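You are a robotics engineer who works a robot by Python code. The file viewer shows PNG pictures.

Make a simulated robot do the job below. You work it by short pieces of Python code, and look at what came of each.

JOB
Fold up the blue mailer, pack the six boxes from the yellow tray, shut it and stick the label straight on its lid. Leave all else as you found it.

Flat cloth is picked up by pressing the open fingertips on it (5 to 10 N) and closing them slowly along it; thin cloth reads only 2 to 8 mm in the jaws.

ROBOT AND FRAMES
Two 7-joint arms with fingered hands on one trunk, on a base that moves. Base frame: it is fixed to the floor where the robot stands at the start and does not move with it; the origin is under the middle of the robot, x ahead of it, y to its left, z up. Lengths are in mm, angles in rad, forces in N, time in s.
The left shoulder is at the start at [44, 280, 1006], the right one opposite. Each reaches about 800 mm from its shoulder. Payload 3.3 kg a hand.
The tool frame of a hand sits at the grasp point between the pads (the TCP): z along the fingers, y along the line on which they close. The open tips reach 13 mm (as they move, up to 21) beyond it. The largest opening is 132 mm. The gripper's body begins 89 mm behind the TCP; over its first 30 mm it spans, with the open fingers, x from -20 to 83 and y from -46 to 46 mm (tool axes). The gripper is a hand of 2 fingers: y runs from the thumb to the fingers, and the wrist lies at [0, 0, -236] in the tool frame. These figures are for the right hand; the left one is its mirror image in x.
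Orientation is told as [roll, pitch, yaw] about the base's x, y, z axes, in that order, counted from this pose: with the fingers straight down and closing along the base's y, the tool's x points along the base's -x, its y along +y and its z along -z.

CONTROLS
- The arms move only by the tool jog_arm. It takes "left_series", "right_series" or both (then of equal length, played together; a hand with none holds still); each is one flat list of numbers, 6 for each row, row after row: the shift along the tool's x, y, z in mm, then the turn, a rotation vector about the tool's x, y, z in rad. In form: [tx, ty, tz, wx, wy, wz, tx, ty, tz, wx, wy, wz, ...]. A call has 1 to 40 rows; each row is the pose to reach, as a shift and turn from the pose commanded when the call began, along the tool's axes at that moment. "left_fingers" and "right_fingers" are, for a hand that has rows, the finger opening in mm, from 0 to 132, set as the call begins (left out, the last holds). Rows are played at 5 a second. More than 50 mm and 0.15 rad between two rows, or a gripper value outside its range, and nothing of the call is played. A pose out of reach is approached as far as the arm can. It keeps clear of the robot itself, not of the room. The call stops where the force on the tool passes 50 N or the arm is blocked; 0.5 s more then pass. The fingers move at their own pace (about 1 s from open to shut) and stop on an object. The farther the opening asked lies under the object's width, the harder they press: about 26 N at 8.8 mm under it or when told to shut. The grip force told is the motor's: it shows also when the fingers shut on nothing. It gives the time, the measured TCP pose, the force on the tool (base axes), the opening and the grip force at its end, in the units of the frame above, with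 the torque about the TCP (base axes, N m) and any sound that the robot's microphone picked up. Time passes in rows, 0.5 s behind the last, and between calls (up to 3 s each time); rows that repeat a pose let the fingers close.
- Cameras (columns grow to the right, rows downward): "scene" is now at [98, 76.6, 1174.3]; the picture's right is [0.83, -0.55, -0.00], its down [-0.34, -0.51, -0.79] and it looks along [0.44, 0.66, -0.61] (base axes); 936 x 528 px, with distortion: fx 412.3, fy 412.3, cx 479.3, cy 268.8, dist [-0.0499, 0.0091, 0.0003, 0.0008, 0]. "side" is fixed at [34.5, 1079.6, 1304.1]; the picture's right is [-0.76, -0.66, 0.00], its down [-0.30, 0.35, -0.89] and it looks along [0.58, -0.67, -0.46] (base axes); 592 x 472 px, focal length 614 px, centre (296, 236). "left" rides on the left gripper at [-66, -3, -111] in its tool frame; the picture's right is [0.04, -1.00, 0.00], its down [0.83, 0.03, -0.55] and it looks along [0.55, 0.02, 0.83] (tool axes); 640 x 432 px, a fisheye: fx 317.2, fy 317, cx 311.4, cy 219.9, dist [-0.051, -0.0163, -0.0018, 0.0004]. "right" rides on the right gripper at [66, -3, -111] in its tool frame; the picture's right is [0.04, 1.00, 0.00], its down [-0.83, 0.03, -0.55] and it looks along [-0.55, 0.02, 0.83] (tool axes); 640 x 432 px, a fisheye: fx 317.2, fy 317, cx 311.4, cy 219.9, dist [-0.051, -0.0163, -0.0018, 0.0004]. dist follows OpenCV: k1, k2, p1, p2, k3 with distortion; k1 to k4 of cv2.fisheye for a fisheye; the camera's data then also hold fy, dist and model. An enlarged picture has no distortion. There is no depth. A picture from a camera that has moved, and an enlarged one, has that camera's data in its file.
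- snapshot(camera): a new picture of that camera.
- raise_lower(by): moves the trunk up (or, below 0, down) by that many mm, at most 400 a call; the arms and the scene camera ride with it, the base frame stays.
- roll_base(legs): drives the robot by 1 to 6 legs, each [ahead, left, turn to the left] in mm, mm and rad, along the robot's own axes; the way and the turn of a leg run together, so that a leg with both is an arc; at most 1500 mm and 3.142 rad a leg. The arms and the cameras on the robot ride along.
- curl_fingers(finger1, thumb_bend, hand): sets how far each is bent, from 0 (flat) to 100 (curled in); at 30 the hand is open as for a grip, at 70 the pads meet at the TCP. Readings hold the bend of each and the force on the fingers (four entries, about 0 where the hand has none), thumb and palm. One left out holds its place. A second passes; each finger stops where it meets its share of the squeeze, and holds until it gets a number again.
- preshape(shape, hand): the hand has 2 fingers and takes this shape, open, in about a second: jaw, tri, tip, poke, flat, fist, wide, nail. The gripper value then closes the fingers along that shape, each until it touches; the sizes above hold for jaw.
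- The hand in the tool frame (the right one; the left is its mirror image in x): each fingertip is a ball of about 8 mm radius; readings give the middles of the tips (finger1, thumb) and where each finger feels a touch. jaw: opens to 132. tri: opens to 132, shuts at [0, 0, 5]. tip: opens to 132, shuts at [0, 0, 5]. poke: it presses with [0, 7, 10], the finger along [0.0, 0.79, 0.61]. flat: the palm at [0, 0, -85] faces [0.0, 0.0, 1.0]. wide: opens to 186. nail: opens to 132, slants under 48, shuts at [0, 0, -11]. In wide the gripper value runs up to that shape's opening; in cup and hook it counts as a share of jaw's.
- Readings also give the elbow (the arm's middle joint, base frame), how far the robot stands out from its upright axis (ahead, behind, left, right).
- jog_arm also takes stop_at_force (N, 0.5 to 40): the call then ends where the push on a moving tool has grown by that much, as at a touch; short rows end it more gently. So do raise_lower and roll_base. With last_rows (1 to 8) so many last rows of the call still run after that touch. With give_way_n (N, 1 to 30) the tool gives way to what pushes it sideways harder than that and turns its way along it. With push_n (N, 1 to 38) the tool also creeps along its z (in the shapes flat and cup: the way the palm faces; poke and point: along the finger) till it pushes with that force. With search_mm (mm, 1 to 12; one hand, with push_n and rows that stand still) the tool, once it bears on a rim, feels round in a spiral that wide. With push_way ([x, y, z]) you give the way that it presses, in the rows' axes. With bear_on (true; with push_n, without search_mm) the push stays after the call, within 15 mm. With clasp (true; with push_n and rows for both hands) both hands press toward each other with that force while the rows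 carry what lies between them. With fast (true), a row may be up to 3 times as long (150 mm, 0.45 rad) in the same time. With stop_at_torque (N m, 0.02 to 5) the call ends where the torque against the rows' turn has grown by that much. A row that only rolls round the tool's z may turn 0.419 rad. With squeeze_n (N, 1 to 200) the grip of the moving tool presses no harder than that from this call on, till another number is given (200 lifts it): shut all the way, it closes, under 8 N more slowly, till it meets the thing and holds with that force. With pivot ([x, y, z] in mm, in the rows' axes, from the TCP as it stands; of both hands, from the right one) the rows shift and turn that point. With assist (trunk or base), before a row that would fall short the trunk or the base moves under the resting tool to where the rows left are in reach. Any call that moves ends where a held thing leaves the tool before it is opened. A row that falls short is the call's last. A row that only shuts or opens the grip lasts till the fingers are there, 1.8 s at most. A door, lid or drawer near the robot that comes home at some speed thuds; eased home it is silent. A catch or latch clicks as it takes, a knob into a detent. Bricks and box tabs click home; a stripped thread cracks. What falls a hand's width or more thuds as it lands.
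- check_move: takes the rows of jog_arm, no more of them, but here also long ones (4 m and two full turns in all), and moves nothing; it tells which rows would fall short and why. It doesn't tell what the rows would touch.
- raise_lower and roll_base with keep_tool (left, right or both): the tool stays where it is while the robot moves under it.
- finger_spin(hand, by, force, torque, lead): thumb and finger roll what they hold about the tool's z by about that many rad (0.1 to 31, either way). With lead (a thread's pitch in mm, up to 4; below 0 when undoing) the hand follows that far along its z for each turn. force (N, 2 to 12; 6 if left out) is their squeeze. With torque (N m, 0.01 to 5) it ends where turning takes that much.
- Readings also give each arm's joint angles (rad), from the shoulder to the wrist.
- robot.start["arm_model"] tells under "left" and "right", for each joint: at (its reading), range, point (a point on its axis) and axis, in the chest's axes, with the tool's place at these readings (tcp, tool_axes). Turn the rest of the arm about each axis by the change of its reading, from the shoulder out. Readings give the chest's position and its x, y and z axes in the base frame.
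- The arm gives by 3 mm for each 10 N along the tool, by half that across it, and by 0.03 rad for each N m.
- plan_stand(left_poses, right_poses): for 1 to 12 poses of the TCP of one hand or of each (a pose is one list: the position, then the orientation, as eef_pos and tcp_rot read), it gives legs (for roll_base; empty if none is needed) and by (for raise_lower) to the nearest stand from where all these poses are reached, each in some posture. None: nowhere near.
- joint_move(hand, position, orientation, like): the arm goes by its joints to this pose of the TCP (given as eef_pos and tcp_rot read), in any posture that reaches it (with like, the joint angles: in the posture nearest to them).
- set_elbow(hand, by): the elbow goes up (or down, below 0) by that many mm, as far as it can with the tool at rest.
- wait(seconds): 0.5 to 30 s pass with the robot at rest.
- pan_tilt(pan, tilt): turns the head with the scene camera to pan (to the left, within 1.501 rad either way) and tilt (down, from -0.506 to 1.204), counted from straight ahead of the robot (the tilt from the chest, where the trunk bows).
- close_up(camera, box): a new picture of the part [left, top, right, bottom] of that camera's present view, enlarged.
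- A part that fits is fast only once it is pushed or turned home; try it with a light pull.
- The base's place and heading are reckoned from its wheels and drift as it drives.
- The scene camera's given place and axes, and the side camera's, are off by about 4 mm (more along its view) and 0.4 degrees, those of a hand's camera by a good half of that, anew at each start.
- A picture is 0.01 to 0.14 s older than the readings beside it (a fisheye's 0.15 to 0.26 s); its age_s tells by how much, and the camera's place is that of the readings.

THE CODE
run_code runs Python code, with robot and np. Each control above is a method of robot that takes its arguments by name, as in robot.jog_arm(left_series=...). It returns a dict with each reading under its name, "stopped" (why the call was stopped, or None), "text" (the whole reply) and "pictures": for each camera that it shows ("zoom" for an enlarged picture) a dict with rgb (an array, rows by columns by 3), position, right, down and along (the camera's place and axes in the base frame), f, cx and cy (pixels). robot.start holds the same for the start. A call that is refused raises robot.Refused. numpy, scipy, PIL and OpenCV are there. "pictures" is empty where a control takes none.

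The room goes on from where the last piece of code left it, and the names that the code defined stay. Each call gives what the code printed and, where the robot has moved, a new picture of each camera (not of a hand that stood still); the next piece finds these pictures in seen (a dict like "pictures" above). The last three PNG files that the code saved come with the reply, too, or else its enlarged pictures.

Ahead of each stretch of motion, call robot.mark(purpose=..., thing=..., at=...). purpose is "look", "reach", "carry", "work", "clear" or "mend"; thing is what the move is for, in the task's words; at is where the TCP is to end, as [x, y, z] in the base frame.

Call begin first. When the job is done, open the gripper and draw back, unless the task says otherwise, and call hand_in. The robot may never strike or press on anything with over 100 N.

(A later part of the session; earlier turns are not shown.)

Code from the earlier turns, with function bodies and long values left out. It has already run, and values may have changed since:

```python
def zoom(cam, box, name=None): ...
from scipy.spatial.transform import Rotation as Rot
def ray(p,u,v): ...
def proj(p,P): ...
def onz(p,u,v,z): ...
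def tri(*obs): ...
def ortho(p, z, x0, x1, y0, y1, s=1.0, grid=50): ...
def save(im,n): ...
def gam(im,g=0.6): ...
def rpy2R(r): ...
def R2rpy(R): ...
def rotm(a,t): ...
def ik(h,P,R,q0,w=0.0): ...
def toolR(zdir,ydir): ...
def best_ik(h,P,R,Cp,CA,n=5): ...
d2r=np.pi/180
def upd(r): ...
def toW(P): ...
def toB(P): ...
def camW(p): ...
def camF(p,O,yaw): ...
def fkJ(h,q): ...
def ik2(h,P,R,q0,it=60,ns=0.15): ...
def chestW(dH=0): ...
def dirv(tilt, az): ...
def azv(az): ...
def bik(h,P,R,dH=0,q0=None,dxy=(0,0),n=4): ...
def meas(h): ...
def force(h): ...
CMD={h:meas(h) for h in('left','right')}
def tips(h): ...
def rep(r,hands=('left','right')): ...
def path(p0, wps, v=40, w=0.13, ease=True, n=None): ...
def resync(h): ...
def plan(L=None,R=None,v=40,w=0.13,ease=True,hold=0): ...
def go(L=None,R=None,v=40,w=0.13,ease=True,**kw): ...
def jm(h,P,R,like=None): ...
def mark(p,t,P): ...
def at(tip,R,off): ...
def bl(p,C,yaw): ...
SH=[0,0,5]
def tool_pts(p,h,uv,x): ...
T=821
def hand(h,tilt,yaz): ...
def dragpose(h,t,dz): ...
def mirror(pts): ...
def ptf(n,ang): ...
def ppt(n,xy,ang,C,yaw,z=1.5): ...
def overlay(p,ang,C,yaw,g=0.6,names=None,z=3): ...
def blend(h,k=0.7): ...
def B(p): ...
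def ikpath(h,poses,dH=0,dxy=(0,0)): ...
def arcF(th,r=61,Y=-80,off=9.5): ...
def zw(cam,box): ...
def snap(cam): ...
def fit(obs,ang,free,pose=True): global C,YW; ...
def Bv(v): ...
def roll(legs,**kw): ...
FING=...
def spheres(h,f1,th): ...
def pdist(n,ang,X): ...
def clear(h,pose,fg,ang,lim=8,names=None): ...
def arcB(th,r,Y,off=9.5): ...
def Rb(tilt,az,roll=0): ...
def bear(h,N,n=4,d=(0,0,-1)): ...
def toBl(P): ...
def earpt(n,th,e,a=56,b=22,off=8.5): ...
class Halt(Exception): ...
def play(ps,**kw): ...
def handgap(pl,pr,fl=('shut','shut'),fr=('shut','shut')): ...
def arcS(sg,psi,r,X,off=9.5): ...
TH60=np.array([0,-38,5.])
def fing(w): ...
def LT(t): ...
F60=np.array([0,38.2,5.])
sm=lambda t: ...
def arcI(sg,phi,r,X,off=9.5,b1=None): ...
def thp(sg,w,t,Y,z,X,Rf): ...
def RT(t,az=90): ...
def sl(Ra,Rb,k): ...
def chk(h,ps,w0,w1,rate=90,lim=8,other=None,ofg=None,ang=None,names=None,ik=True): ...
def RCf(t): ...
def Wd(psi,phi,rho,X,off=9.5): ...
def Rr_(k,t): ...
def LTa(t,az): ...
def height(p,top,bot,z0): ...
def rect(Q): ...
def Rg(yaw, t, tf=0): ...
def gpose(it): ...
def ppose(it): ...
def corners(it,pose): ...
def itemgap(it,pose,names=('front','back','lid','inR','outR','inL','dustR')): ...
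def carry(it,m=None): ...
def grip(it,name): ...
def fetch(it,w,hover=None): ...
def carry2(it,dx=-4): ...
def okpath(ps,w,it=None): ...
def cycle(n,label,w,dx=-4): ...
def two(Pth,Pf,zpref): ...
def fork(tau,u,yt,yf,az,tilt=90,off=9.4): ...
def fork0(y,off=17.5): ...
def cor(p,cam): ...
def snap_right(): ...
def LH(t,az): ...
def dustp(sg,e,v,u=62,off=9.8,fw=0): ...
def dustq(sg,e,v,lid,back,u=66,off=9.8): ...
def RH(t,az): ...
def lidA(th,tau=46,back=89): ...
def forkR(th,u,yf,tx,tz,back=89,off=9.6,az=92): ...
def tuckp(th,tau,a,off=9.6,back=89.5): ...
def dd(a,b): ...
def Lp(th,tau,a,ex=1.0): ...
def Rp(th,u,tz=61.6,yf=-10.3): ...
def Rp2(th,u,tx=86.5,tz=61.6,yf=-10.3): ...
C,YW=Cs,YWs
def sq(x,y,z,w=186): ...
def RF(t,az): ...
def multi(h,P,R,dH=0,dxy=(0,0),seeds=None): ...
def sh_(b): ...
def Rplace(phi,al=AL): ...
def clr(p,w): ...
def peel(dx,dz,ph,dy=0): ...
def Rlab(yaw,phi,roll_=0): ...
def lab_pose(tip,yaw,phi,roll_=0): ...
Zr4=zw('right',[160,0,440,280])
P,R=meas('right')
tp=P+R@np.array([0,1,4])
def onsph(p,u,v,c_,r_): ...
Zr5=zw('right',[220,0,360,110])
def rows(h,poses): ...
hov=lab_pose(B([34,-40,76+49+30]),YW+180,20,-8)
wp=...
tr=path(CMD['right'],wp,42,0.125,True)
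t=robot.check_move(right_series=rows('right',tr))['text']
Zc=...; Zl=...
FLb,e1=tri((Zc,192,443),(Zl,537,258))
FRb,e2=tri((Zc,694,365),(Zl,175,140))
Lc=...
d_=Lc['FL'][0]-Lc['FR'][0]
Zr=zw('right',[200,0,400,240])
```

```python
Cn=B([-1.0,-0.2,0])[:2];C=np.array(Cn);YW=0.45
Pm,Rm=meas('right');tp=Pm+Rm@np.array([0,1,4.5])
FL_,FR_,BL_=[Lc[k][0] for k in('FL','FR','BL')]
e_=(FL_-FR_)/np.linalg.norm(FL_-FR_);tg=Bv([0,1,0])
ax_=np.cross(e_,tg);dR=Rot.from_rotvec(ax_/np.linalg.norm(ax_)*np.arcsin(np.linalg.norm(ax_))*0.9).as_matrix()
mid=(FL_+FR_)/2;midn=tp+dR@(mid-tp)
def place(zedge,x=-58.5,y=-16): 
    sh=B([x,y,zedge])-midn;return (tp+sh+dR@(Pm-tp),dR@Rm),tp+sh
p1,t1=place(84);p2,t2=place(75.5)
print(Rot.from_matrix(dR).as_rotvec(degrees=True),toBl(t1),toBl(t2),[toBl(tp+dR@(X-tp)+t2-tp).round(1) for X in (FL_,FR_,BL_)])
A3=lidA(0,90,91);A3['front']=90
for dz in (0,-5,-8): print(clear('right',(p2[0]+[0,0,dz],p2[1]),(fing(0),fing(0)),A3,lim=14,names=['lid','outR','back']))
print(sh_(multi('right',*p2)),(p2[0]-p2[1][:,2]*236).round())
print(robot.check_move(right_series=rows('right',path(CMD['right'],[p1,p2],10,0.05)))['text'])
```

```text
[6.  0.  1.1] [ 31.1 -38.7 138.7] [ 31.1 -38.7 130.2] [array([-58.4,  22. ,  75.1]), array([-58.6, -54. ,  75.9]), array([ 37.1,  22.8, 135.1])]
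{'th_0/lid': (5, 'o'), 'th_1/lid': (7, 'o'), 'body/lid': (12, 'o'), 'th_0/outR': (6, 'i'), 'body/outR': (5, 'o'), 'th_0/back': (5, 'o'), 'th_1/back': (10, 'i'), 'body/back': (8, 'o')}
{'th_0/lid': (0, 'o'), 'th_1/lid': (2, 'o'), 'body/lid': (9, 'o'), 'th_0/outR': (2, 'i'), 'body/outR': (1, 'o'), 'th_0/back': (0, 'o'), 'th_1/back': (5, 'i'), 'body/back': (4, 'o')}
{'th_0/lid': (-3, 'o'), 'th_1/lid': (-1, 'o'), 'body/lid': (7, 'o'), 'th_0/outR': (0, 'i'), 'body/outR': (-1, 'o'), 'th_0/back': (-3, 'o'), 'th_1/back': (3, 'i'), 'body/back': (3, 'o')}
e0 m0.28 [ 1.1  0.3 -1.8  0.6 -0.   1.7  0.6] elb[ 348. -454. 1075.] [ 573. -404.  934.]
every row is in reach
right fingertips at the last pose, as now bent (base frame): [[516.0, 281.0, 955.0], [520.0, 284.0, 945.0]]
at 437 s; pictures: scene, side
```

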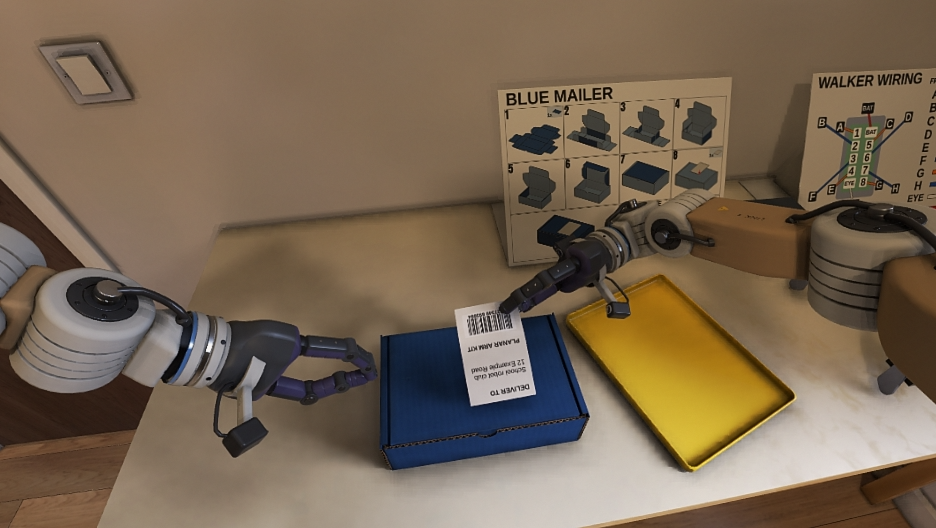

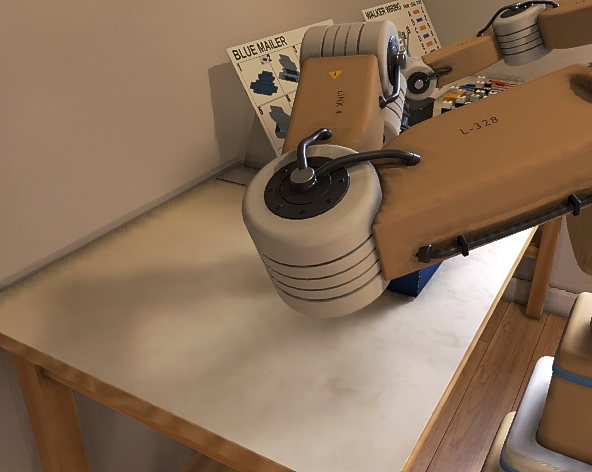

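```python
RLp=LH(35,-80)
print(TH60,F60,FING['shut'])
THS=np.array([0,-5,4.4])
lh=at(B([-47,52,104]),RLp,THS)
pl=plan([lh],[p1],v=22,w=0.05)
chk('left',pl['left'],0,0,ang=A3,lim=12,other=pl['right'],ofg=(fing(0),fing(0)))
for P_ in ([-47,-16,84],[55,-50,84],[55,20,84],[-55,-50,84]):
    p=at(B(P_),RLp,THS);print(sh_(multi('left',*p)),handgap(p,p2,(fing(0),fing(0)),(fing(0),fing(0))))
mark('carry','label',p1[0])
play(pl,hold=1)
Zc=zw('scene',[440,290,570,440]);Zl=zw('left',[120,20,440,300])
save(gam(Zc['rgb'],0.7),'a.png');save(gam(Zl['rgb'],0.7),'b.png')
```

```text
[  0. -38.   5.] [ 0.  38.2  5. ] [(35, -95), (38, -42), (19, -15), (5, 4.4)]
0 [-22. 126. 135.] w0 {}  e0 m0.25
1 [-27. 112. 130.] w0 {}  e0 m0.26
2 [-31.  99. 126.] w0 {}  e0 m0.27
3 [-36.  85. 121.] w0 {}  e0 m0.29
4 [-40.  71. 117.] w0 {}  e0 m0.31
5 [-45.  57. 112.] w0 {}  e0 m0.34
6 [-47.  50. 110.] w0 {}  e0 m0.35
[ 1.7  0.4 -1.8  2.2 -0.8 -0.2  1.8]
e0 m0.55 [ 1.5  0.2 -1.7  2.  -0.9 -0.3  1.8] elb[ 383.  199. 1178.] (59, 'f1_0', 'f1_2')
e0 m0.46 [ 1.5  0.1 -1.6  1.4 -0.9 -0.   1.5] elb[ 385.  155. 1178.] (-15, 'f1_2', 'th_1')
e0 m0.66 [ 1.6  0.3 -1.7  1.6 -0.8  0.   1.5] elb[ 381.  222. 1194.] (37, 'f1_1', 'th_2')
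e0 m0.49 [ 1.5  0.1 -1.7  1.9 -0.9 -0.3  1.8] elb[ 385.  164. 1179.] (67, 'f1_0', 'f1_1')
t 439.2 stopped: None
  l P [ 383.5 -101.   933.4] dcmd [-0.2  2.   1.9] 0.006 F [-0.7  0.   0.1] M [-0.01, 0.0, 0.02] w 0.1 g 26.7 ff [0.1, 0.1, 0.0, 0.1, 0.1, 0.1] tips [[385.7, -113.2, 933.2], [383.8, -103.6, 934.9]] q [1.3, 0.43, -1.3, 2.16, -1.23, -0.3, 1.75]
  r P [ 464.3 -194.6  957.4] dcmd [-0.2  0.8 -1.1] 0.008 F [-0.8  0.2 -0.9] M [0.0, -0.04, -0.04] w 0.0 g 15.8 ff [13.4, 0.1, 0.0, 0.0, 13.2, 0.0] tips [[460.2, -191.9, 963.4], [464.4, -189.4, 953.5]] q [1.18, 0.34, -1.79, 0.69, -0.21, 1.68, 0.42]
  > right_touch: [[0.1, 1.1, 3.7], [0.4, 1.6, 3.9]]
  > left joints allow a turn about the tool's z of: [4.712, -1.222]
  > right joints allow a turn about the tool's z of: [3.142, -4.363]
at 439 s; pictures: scene, right, left, side, a.png, b.png
```

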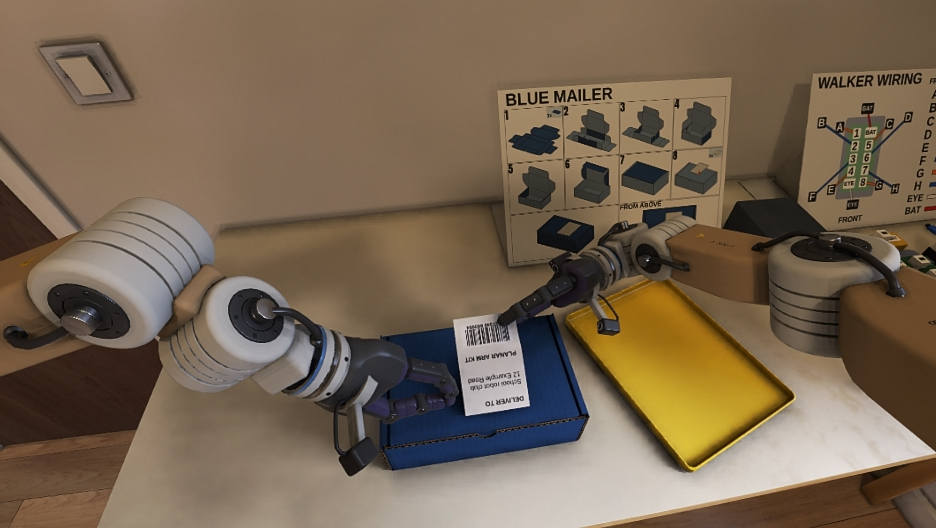

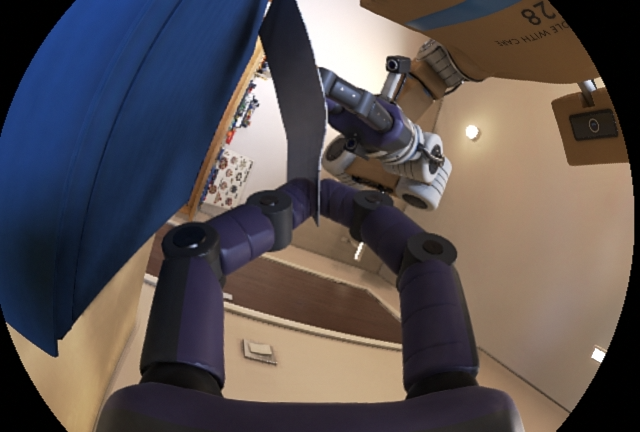

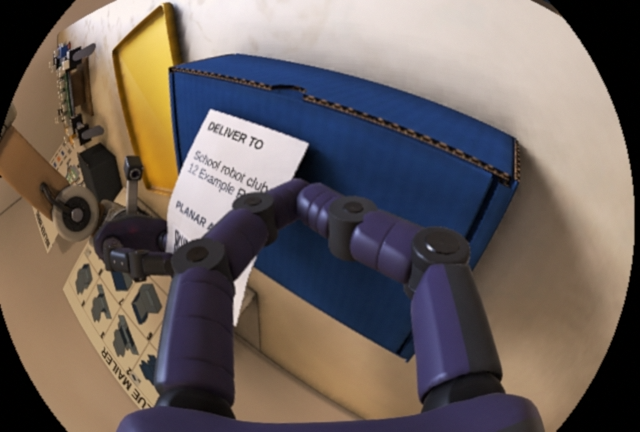

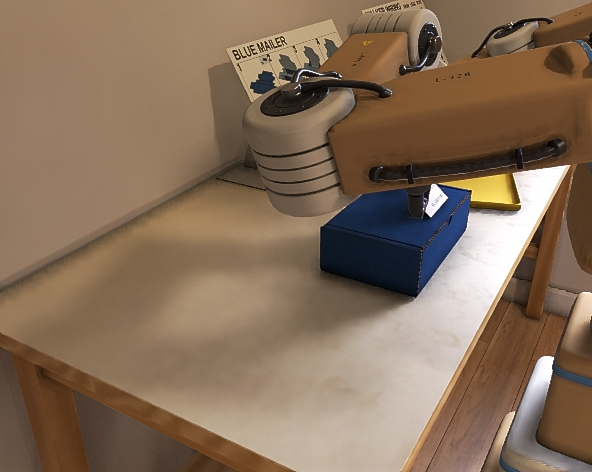

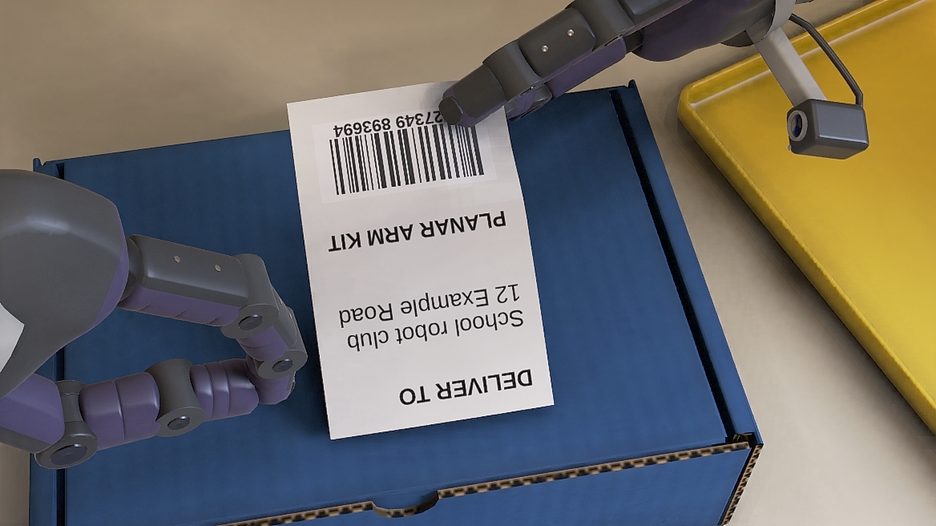

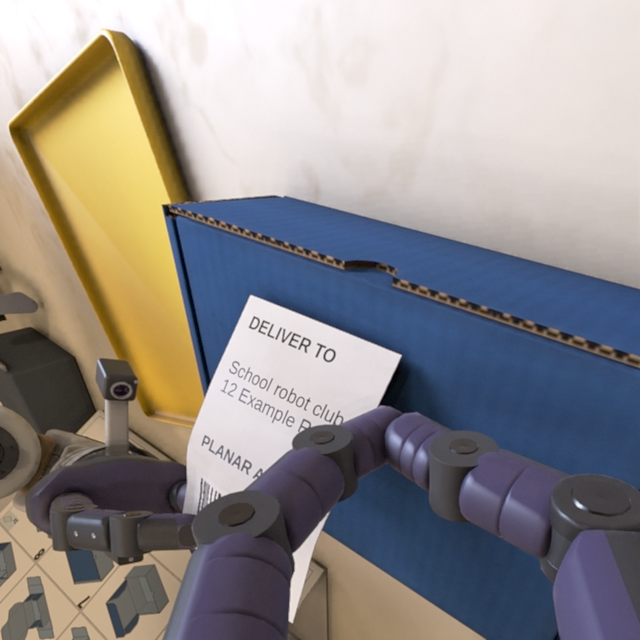

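```python
FL_,e1=tri((Zc,331,440),(Zl,402,355));FR_,e2=tri((Zc,554,404),(Zl,250,295));BL_,e3=tri((Zc,287,103),(Zl,291,622))
print(toBl(FL_).round(1),toBl(FR_).round(1),toBl(BL_).round(1),e1,e2,e3)
wr,e=tri((Zc,749,446),(Zl,165,206));wn,e_=tri((Zc,439,494),(Zl,343,265));print(toBl(wr),toBl(wn),e,e_)
print([toBl(onz(Zc,*u,T+74)).round(1) for u in [(749,446),(439,494),(240,524)]])
d_=toBl(FL_)-toBl(FR_);print('edge yaw',np.degrees(np.arctan2(d_[1],d_[0]))-90);d_=toBl(BL_)-toBl(FL_);print('side yaw',np.degrees(np.arctan2(d_[1],d_[0])))
Pm,Rm=meas('right');tp=Pm+Rm@np.array([0,1,4.5]);print(toBl(tp))
```

```text
[-56.   21.9  78.4] [-56.9 -54.4  82.1] [ 39.5  22.8 139.8] [0.1, 0.1] [0.0, 0.0] [0.5, 0.5]
[ -78.2 -117.4   74.7] [-77.7 -11.1  73.2] [0.1, 0.1] [0.2, 0.2]
[array([ -78.1, -117.6,   74. ]), array([-77.7, -11. ,  74. ]), array([-77.3,  54.8,  74. ])]
edge yaw -0.7066805832415355
side yaw 0.5153477128639292
[ 30.8 -37.9 137.6]
at 439 s; pictures: none, as the robot has not moved
```

```python
p2=(CMD['right'][0]+Bv([-1.0,0,-6.5]),CMD['right'][1])
lh=at(B([-48,-16,103]),RLp,THS)
pl=plan([lh],[p2],v=22,w=0.05)
mark('carry','label',p2[0])
play(pl,hold=1)
Zc=zw('scene',[440,290,570,440]);Zl=zw('left',[120,20,440,300]);Zr=zw('right',[180,0,400,240])
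save(gam(Zc['rgb'],0.7),'a.png');save(gam(Zl['rgb'],0.7),'b.png');save(gam(Zr['rgb'],0.6),'c.png')
print([toBl(t).round(1) for t in tips('left')],[toBl(t).round(1) for t in tips('right')])
```

```text
t 441.0 stopped: None
  l P [ 380.8 -171.   929.6] dcmd [-2.3  0.  -0.9] 0.004 F [-0.5 -0.   0.3] M [0.02, 0.02, -0.01] w 0.1 g 26.0 ff [0.0, 0.1, 0.1, 0.0, 0.0, 0.0] tips [[383.0, -183.2, 929.4], [381.1, -173.6, 931.1]] q [1.32, 0.19, -1.34, 1.97, -1.23, -0.38, 1.79]
  r P [ 463.  -194.3  949.8] dcmd [-0.5  1.1 -2.2] 0.009 F [-0.5 -0.   1. ] M [-0.01, 0.0, -0.01] w 0.0 g 15.8 ff [13.4, 0.1, 0.1, 0.0, 13.3, 0.0] tips [[459.0, -191.6, 955.8], [463.2, -189.1, 945.9]] q [1.17, 0.32, -1.79, 0.66, -0.19, 1.69, 0.42]
  > right_touch: [[0.3, 0.5, 3.9], [-0.3, 1.2, 3.6]]
  > left joints allow a turn about the tool's z of: [5.061, -1.222]
  > right joints allow a turn about the tool's z of: [2.967, -4.189]
[array([-48. , -29.7, 108.4]), array([-49.8, -20.1, 110.1])] [array([ 27.9, -38.7, 134.8]), array([ 32.1, -36.2, 124.9])]
at 441 s; pictures: scene, right, left, side, a.png, b.png, c.png
```

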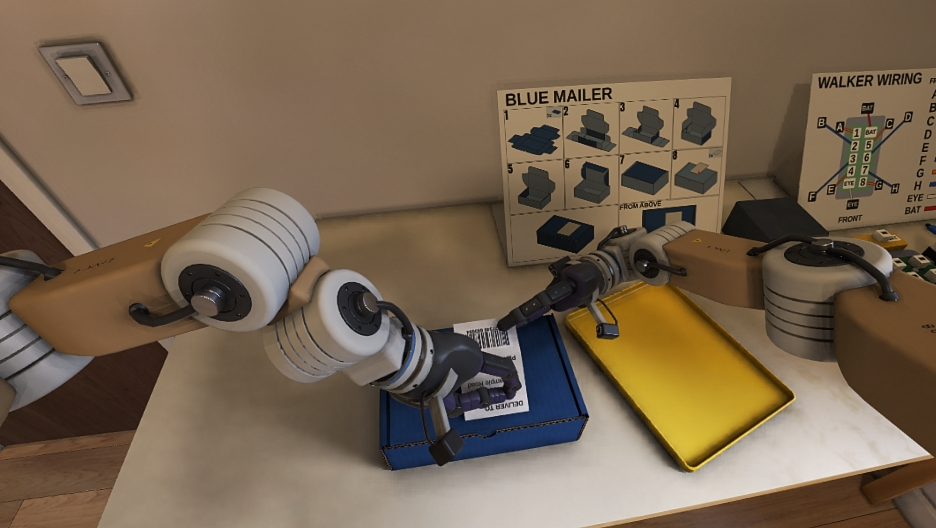

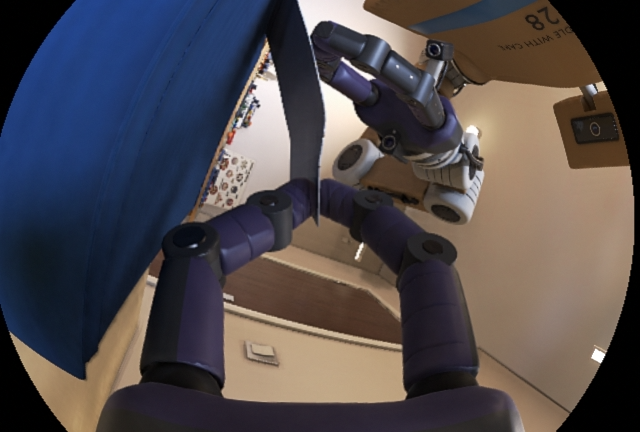

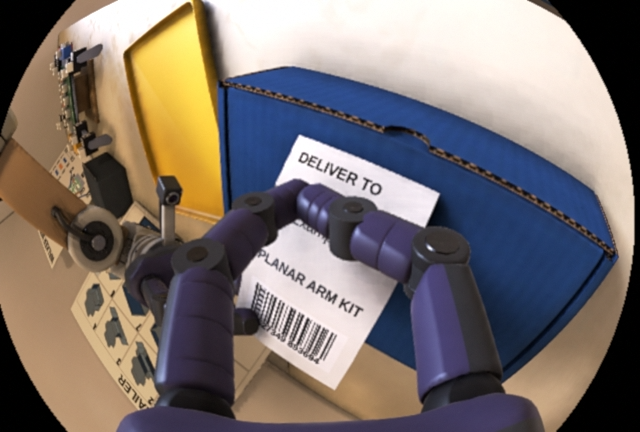

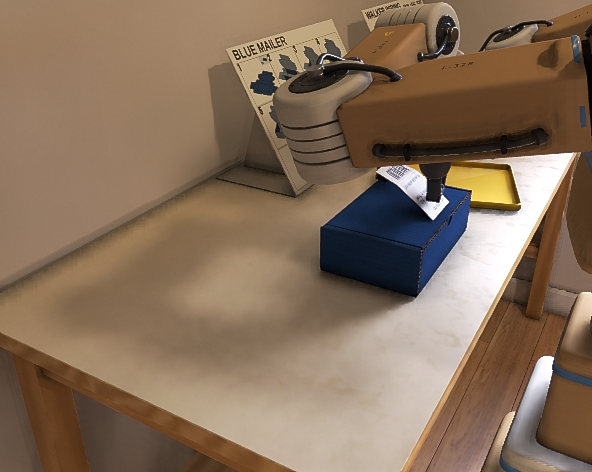

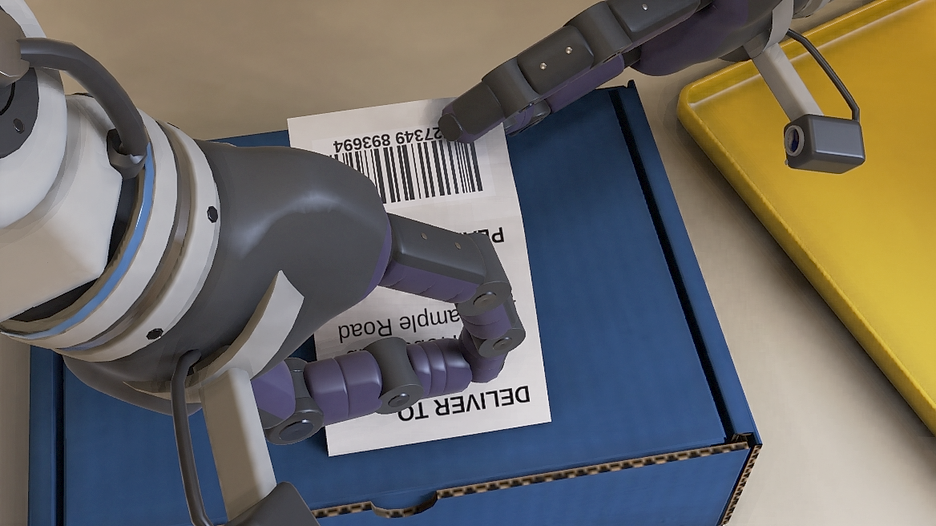

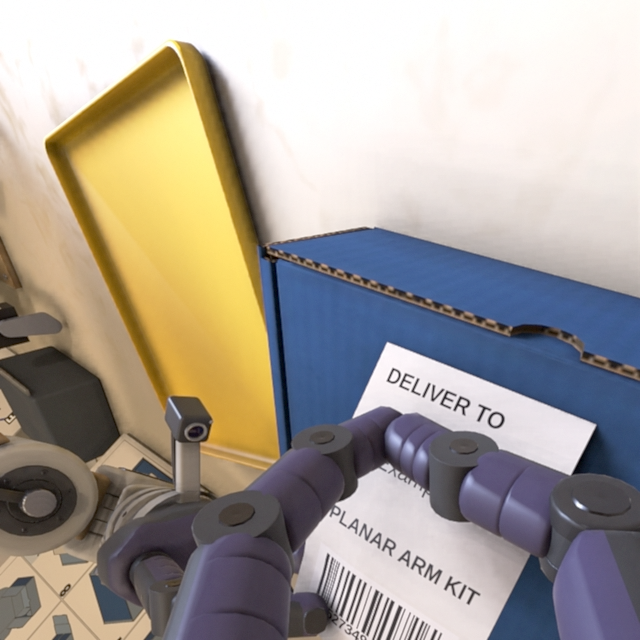

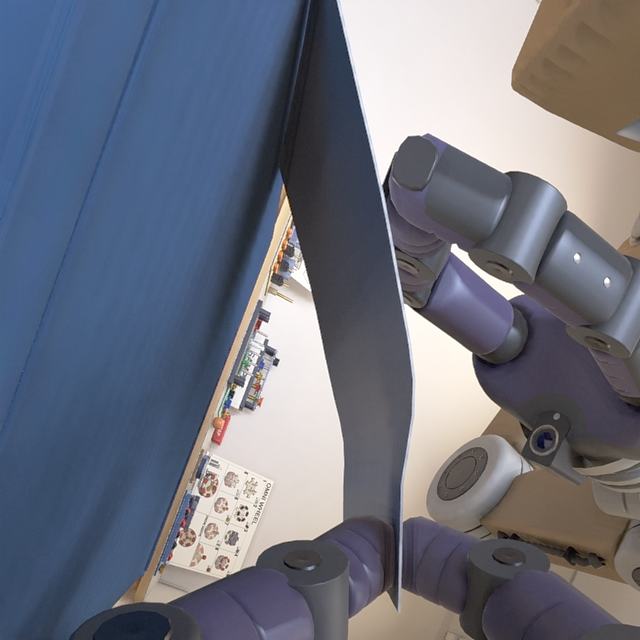

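```python
FL_,e1=tri((Zc,329,456),(Zl,596,425));FR_,e2=tri((Zc,551,421),(Zl,387,342));print(toBl(FL_).round(1),toBl(FR_).round(1),e1,e2)
a_,b_=toBl(onz(Zc,329,456,T+76)),toBl(onz(Zc,551,421,T+76));print(a_,b_,np.degrees(np.arctan2(*(a_-b_)[[1,0]]))-90)
a_,b_=toBl(onz(Zl,596,425,T+76)),toBl(onz(Zl,387,342,T+76));print(a_,b_,np.degrees(np.arctan2(*(a_-b_)[[1,0]]))-90)
a_,b_=toBl(onz(Zl,635,374,T+74)),toBl(onz(Zl,266,251,T+74));print(a_,b_,np.degrees(np.arctan2(*(a_-b_)[[1,0]]))-90)
P,R=meas('left');print([(R.T@(t-P)).round(1) for t in tips('left')])
```

```text
[-58.3  23.   71.9] [-59.9 -53.6  75.7] [0.3, 0.3] [0.1, 0.1]
[-60.3  22.9  76. ] [-60.  -53.5  76. ] 0.1993387811851619
[-60.4  23.5  76. ] [-60.2 -53.3  76. ] 0.20635718776982515
[-77.7  27.1  74. ] [ -76.5 -117.1   74. ] 0.4863432092406583
[array([-0.1, 10. ,  7.3]), array([-0.2,  3. ,  0.3])]
at 441 s; pictures: none, as the robot has not moved
```

```python
F1L=np.array([0,10,7.3])
def Lt(x,y,z,R=None): return at(B([x,y,z]),RLp if R is None else R,F1L)
ps=[Lt(-49,-24,103),Lt(-49,-20,96),Lt(-49,-19,91),Lt(-49,-19,87),Lt(-49,-19,84),Lt(-49,-19,82),Lt(-49,-19,80),Lt(-49,-19,78)]
mark('work','label',ps[-3][0])
r=play({'left':ps},stop_at_force=3.5)
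print([toBl(t).round(1) for t in tips('left')],[toBl(t).round(1) for t in tips('right')])
Zc=zw('scene',[440,290,570,440]);Zs_=zw('side',[360,150,480,250]);Zr=zw('right',[180,0,400,240])
save(gam(Zc['rgb'],0.7),'a.png');save(gam(Zs_['rgb'],0.7),'b.png');save(gam(Zr['rgb'],0.6),'c.png')
```

```text
t 443.5 stopped: stopped in row 8 (left hand): the force on the tool changed by as much as was asked; the commanded pose now lies on the row's line, as far along as the tool got
  l P [ 379.6 -162.2  904.3] dcmd [-0.1  0.1  0.5] 0.000 F [-0.4 -0.4  2.2] M [-0.02, -0.01, 0.0] w 0.1 g 12.9 ff [0.1, 0.1, 0.1, 0.0, 0.0, 0.1] tips [[381.7, -174.4, 904.1], [380.7, -164.4, 904.0]] q [1.24, 0.23, -1.37, 1.97, -1.18, -0.42, 1.7]
  r P [ 462.9 -194.1  949.8] dcmd [-0.6  1.2 -2.2] 0.009 F [-1.1  0.1 -0.2] M [-0.01, 0.0, -0.01] w 0.0 g 15.9 ff [13.3, 0.0, 0.0, 0.0, 13.6, 0.1] tips [[458.9, -191.5, 955.8], [462.5, -190.3, 946.2]] q [1.17, 0.32, -1.79, 0.66, -0.19, 1.69, 0.42]
  > right_touch: [[-0.2, 1.5, 3.8], [-0.4, 1.3, 4.4]]
  > left joints allow a turn about the tool's z of: [4.887, -1.396]
  > stopped in row 8 (left hand): the force on the tool changed by as much as was asked; the commanded pose now lies on the row's line, as far along as the tool got
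[array([-49.2, -20.9,  83.1]), array([-50.1, -10.9,  83. ])] [array([ 27.8, -38.5, 134.8]), array([ 31.4, -37.4, 125.2])]
at 443 s; pictures: scene, left, side, a.png, b.png, c.png
```

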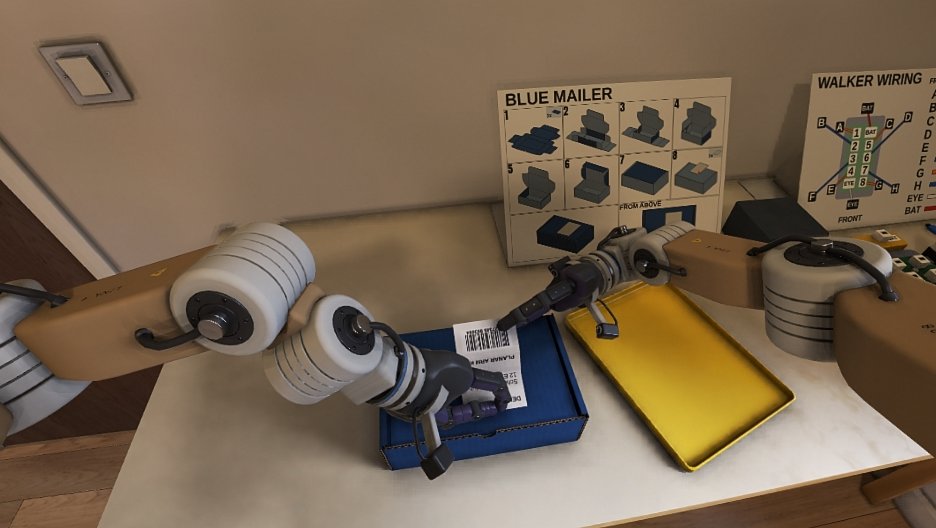

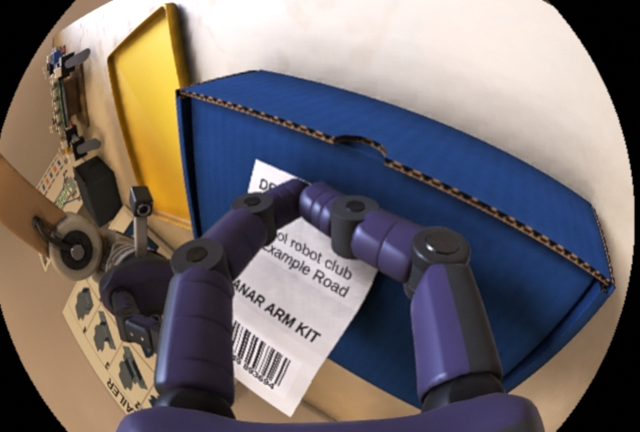

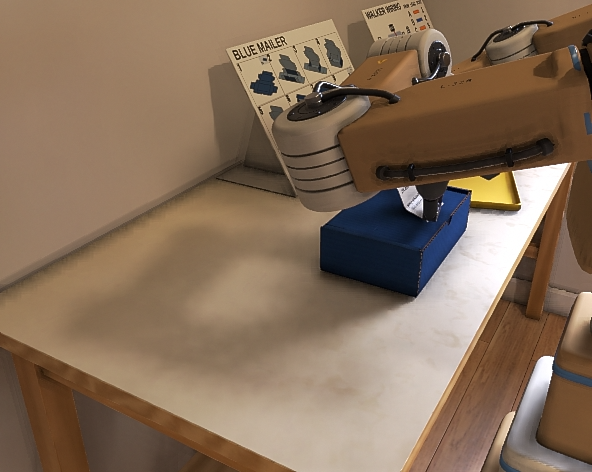

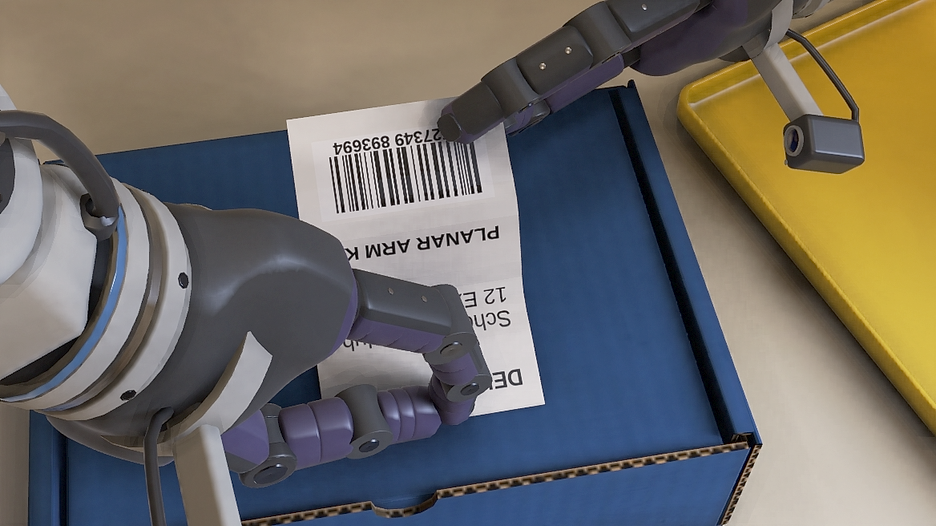

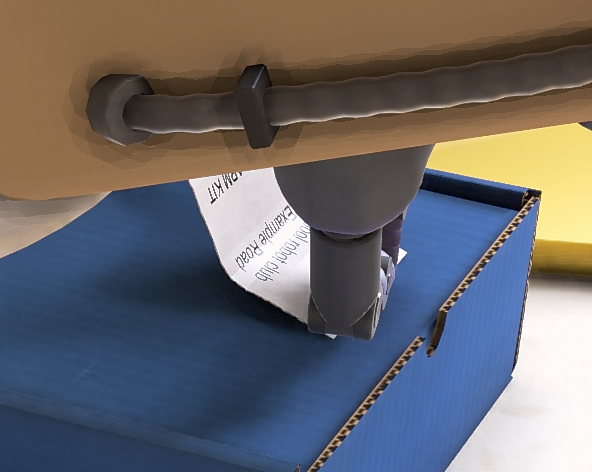

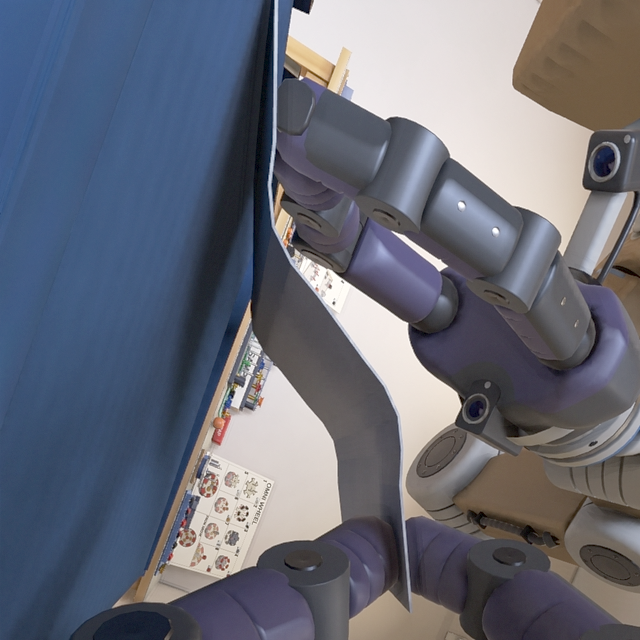

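```python
Zl=zw('left',[200,110,440,330]);Zc2=zw('scene',[455,365,545,425])
save(gam(Zl['rgb'],0.8),'a.png');save(gam(Zc2['rgb'],0.8),'b.png')
for u in [(545,404),(474,416),(523,272),(319,365),(321,395)]: print(u,toBl(onz(Zc,*u,T+76)).round(1))
```

```text
(545, 404) [-53.9 -52.9  76. ]
(474, 416) [-54.3 -27.9  76. ]
(523, 272) [ -2.8 -56.9  76. ]
(319, 365) [-27.5  22.   76. ]
(321, 395) [-38.6  22.8  76. ]
at 443 s; pictures: a.png, b.png
```

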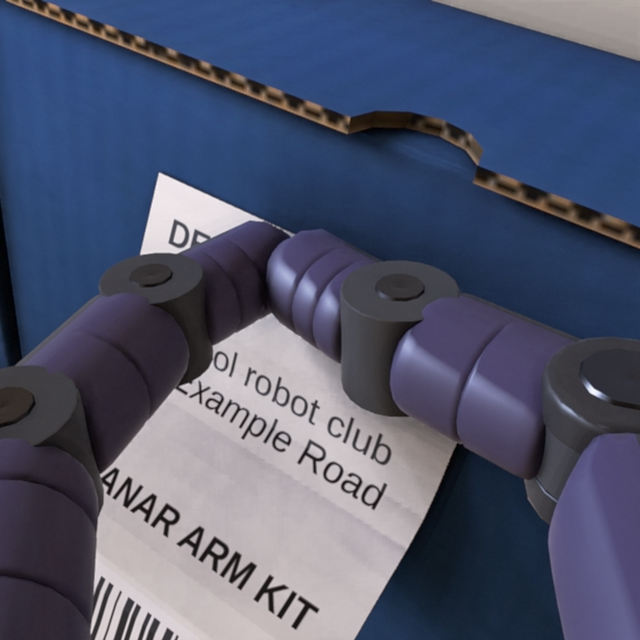

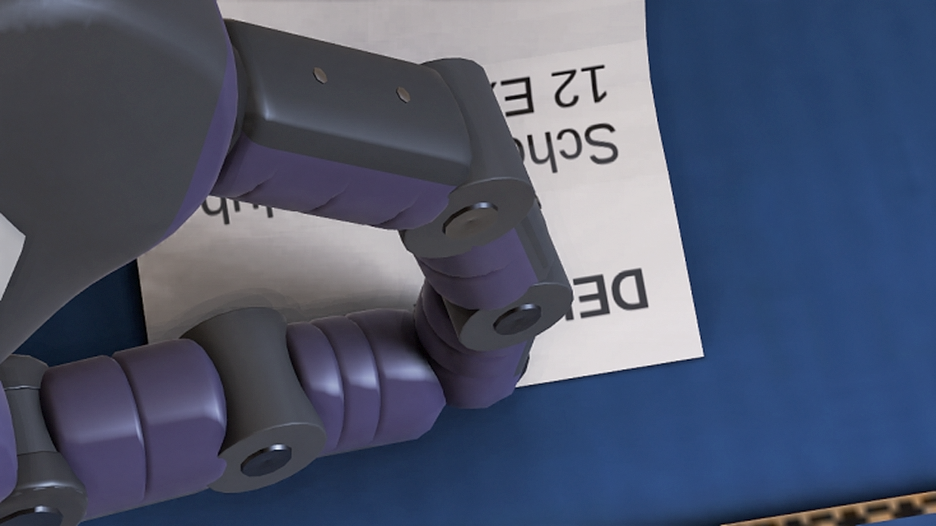

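```python
P1,R1=CMD['right']
Rh=RH(48,98)
hold_=at(B([5,-98,83]),Rh,SH)
out=[(P1+Bv([0,0,2.5]),R1),(P1+Bv([2,-3,5]),R1),(P1+Bv([7,-16,8]),sl(R1,Rh,0.05)),(P1+Bv([9,-36,10]),sl(R1,Rh,0.16)),(P1+Bv([6,-52,9]),sl(R1,Rh,0.3))]
chk('right',out,0,18,rate=40,ang=A3,lim=8,names=['lid','outR','back'])
print(robot.check_move(right_series=rows('right',out))['text'])
mark('clear','label',out[-1][0])
play({'right':out},rf=18)
Zc=zw('scene',[440,290,570,440]);Zs_=zw('side',[360,150,480,250]);Zr=zw('right',[140,0,400,260])
save(gam(Zc['rgb'],0.7),'a.png');save(gam(Zs_['rgb'],0.7),'b.png');save(gam(Zr['rgb'],0.6),'c.png')
```

```text
0 [ 32. -41. 131.] w12 {'th_0/lid': (4, 'o'), 'th_1/lid': (6, 'o'), 'body/outR': (6, 'o'), 'th_0/back': (6, 'i')}  e0 m0.31
1 [ 34. -44. 134.] w18 {'th_0/lid': (5, 'o'), 'th_1/lid': (7, 'o'), 'th_0/back': (6, 'i')}  e0 m0.30
2 [ 39. -57. 137.] w18 {}  e0 m0.34
3 [ 41. -77. 139.] w18 {}  e0 m0.47
4 [ 38. -93. 138.] w18 {}  e0 m0.64
[ 1.4  0.6 -1.9  1.1 -0.2  1.4  0.6]
every row is in reach
right fingertips at the last pose, as now bent (base frame): [[530.0, 233.0, 964.0], [535.0, 232.0, 955.0]]
t 445.6 stopped: None
  l P [ 379.6 -162.5  903.9] dcmd [-0.  -0.2  0.1] 0.002 F [-0.   0.3  0. ] M [-0.0, -0.01, 0.01] w 0.1 g 25.9 ff [0.0, 0.1, 0.0, 0.0, 0.0, 0.1] tips [[381.8, -174.7, 903.7], [380.2, -164.9, 905.5]] q [1.24, 0.23, -1.37, 1.97, -1.18, -0.42, 1.7]
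  r P [ 467.5 -245.1  960.7] dcmd [-1.9  0.9  1.9] 0.003 F [-0.   0.3  0. ] M [-0.03, 0.01, -0.01] w 16.1 g 0.1 ff [0.1, 0.1, 0.0, 0.0, 0.9, 0.1] tips [[460.0, -240.1, 975.7], [472.0, -241.4, 943.9]] q [1.35, 0.64, -1.85, 1.11, -0.36, 1.35, 0.48]
  > right_touch: [-, [1.1, -10.3, 7.6]]
  > right joints allow a turn about the tool's z of: [3.665, -5.061]
at 446 s; pictures: scene, right, side, a.png, b.png, c.png
```

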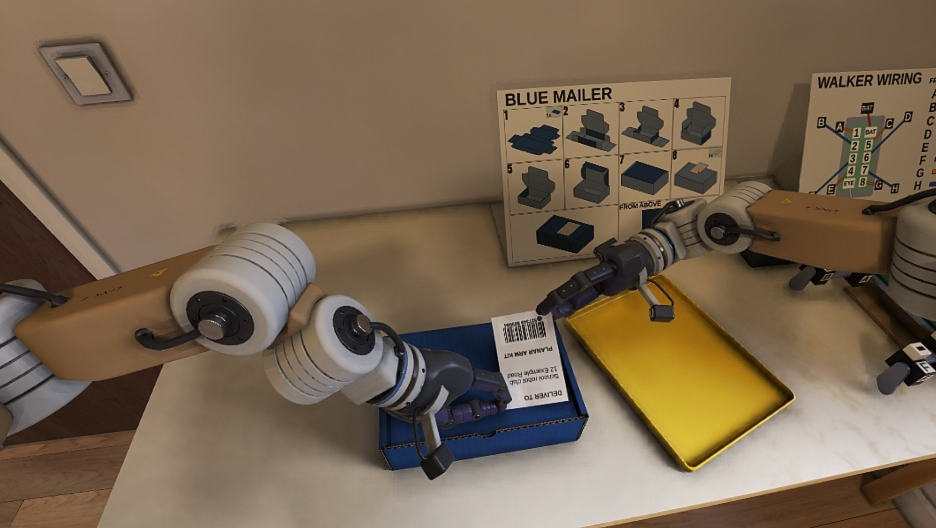

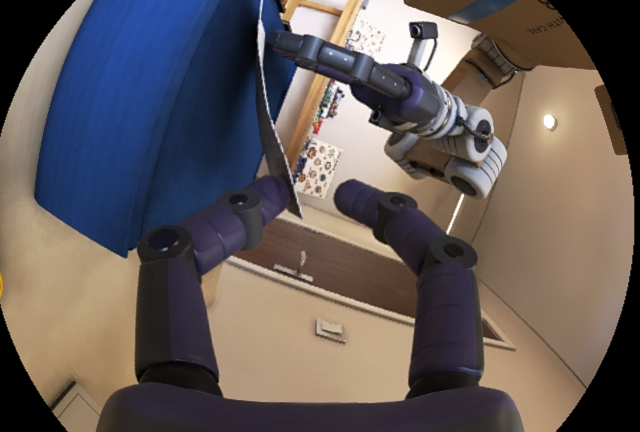

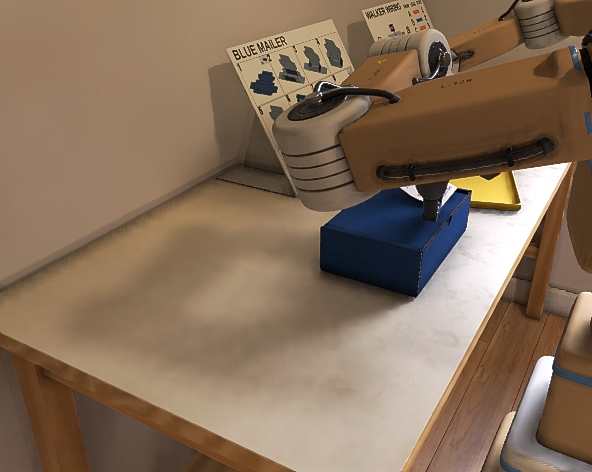

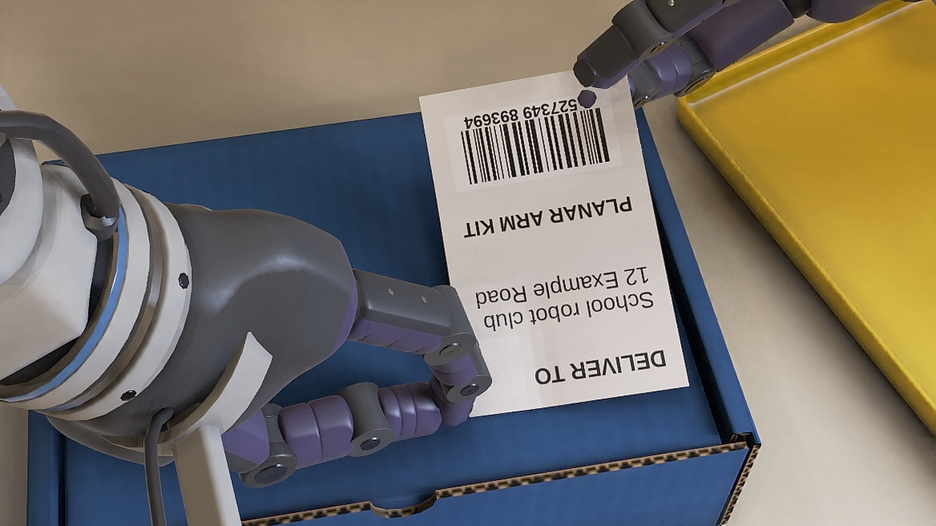

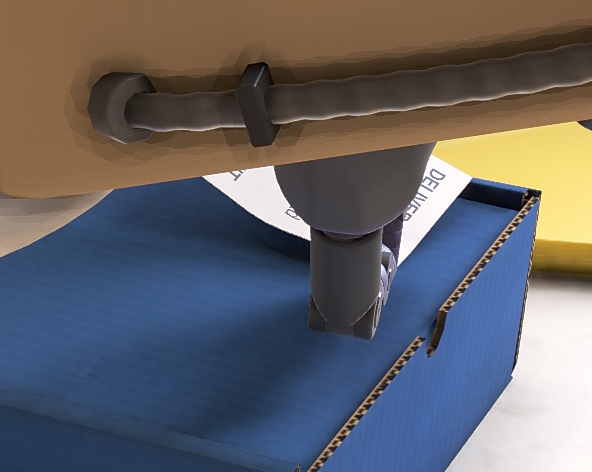

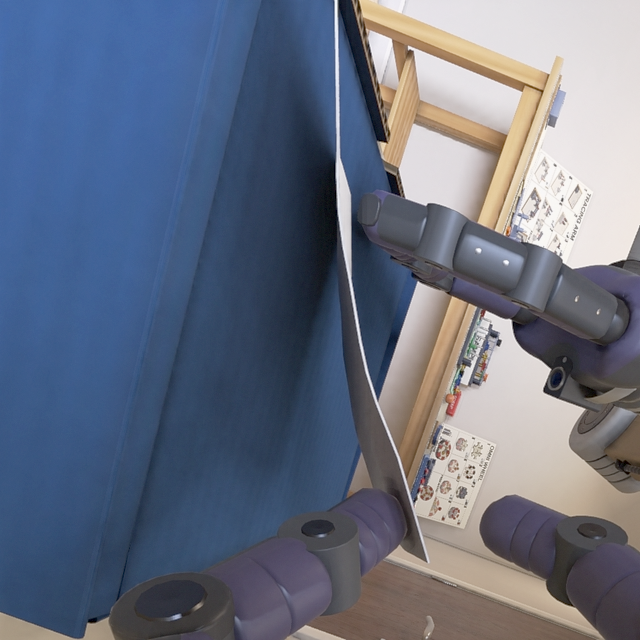

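```python
Rp2_=p2[1]
def Rroll(dphi,dr=0): 
    R=rotm(Bv([0,1,0]),-dphi*d2r)@Rp2_
    ax=rotm(Bv([0,1,0]),-(20+dphi)*d2r)@Bv([-1,0,0])
    return rotm(ax,dr*d2r)@R
PN=np.array([0,1,4.5])
for dphi,x,z in [(15,31,122),(20,31,120),(25,29,120),(25,31,117)]:
    p=at(B([x,-38,z]),Rroll(dphi,2),PN)
    print(dphi,clear('right',p,(fing(0),fing(0)),A3,lim=14,names=['lid','outR','back']),clear('right',p,(fing(18),fing(18)),A3,lim=4,names=['lid','outR','back']),clr(p,0)['tray'],toBl(p[0]+p[1]@[68,-3,-112]).round(),sh_(multi('right',*p)))
print(toBl(tri((Zc,688,386),(Zs_,474,176))[0]),toBl(onz(Zc,688,386,T+76)),toBl(onz(Zc,472,416,T+76)))
```

```text
15 {'th_0/lid': (8, 'o'), 'th_1/lid': (9, 'o'), 'th_0/back': (8, 'i'), 'th_1/back': (10, 'i')} {'th_0/lid': (4, 'o'), 'th_0/back': (4, 'o')} (44, 'cam') [  37. -168.   87.] e0 m0.49 [ 1.2  0.4 -1.9  0.8  0.   1.5  0.4] elb[ 353. -485. 1102.]
20 {'th_0/lid': (10, 'o'), 'th_1/lid': (11, 'o'), 'th_0/back': (10, 'o'), 'th_1/back': (11, 'o')} {} (43, 'cam') [  40. -168.   86.] e0 m0.54 [ 1.3  0.4 -1.9  0.9 -0.   1.5  0.3] elb[ 354. -491. 1110.]
25 {'th_0/lid': (14, 'o'), 'th_0/back': (14, 'o')} {} (44, 'cam') [  41. -168.   87.] e0 m0.61 [ 1.3  0.5 -1.9  1.  -0.1  1.4  0.2] elb[ 355. -500. 1120.]
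25 {'th_0/lid': (11, 'o'), 'th_1/lid': (12, 'o'), 'th_0/back': (11, 'o'), 'th_1/back': (12, 'o')} {} (41, 'cam') [  43. -168.   84.] e0 m0.59 [ 1.3  0.4 -2.   0.9 -0.1  1.4  0.2] elb[ 355. -496. 1118.]
[ -60.5 -100.6   86.6] [ -55.2 -103.8   76. ] [-54.2 -27.6  76. ]
at 446 s; pictures: none, as the robot has not moved
```

```python
Rc=CMD['right'][1]
Rw=[at(B([37,-84,143]),sl(Rc,Rp2_,0.3),PN),at(B([34,-62,146]),sl(Rc,Rp2_,0.8),PN),at(B([31,-38,143]),Rp2_,PN)]
Lw=[Lt(-52,-14,104),Lt(-52,10,122),Lt(-48,30,126)]
rp=path(CMD['right'],Rw,12,0.06,True);lp=path(CMD['left'],Lw,25,0.1,False)
lp=lp+[lp[-1]]*(len(rp)-len(lp));print(len(rp))
mark('mend','label',rp[-1][0])
play({'left':lp,'right':rp},rf=0,hold=1)
Zc=zw('scene',[440,290,570,440]);Zl=zw('left',[120,20,440,300]);Zr=zw('right',[180,0,400,240])
save(gam(Zc['rgb'],0.7),'a.png');save(gam(Zl['rgb'],0.7),'b.png');save(gam(Zr['rgb'],0.6),'c.png')
```

```text
9
t 448.7 stopped: None
  l P [ 383.5 -111.1  945.3] dcmd [ 3.2  0.3 -1.9] 0.008 F [1.1 0.3 0.2] M [0.01, -0.0, -0.01] w 0.1 g 25.9 ff [0.1, 0.0, 0.0, 0.0, 0.0, 0.1] tips [[385.6, -123.3, 945.0], [384.0, -113.5, 946.9]] q [1.38, 0.39, -1.32, 2.15, -1.23, -0.26, 1.81]
  r P [ 465.1 -194.5  964.6] dcmd [0.6 0.1 1.8] 0.008 F [ 0.1 -0.   0.6] M [0.03, -0.01, -0.03] w 4.0 g 15.9 ff [11.5, 0.1, 0.0, 0.1, 10.8, 0.0] tips [[463.5, -192.0, 965.4], [466.7, -190.3, 956.1]] q [1.2, 0.36, -1.77, 0.73, -0.22, 1.66, 0.43]
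  > right_touch: [[0.8, -4.1, 2.6], [-0.3, -5.5, 2.6]]
  > left joints allow a turn about the tool's z of: [4.887, -1.222]
  > right joints allow a turn about the tool's z of: [3.142, -4.363]
at 449 s; pictures: scene, right, left, side, a.png, b.png, c.png
```

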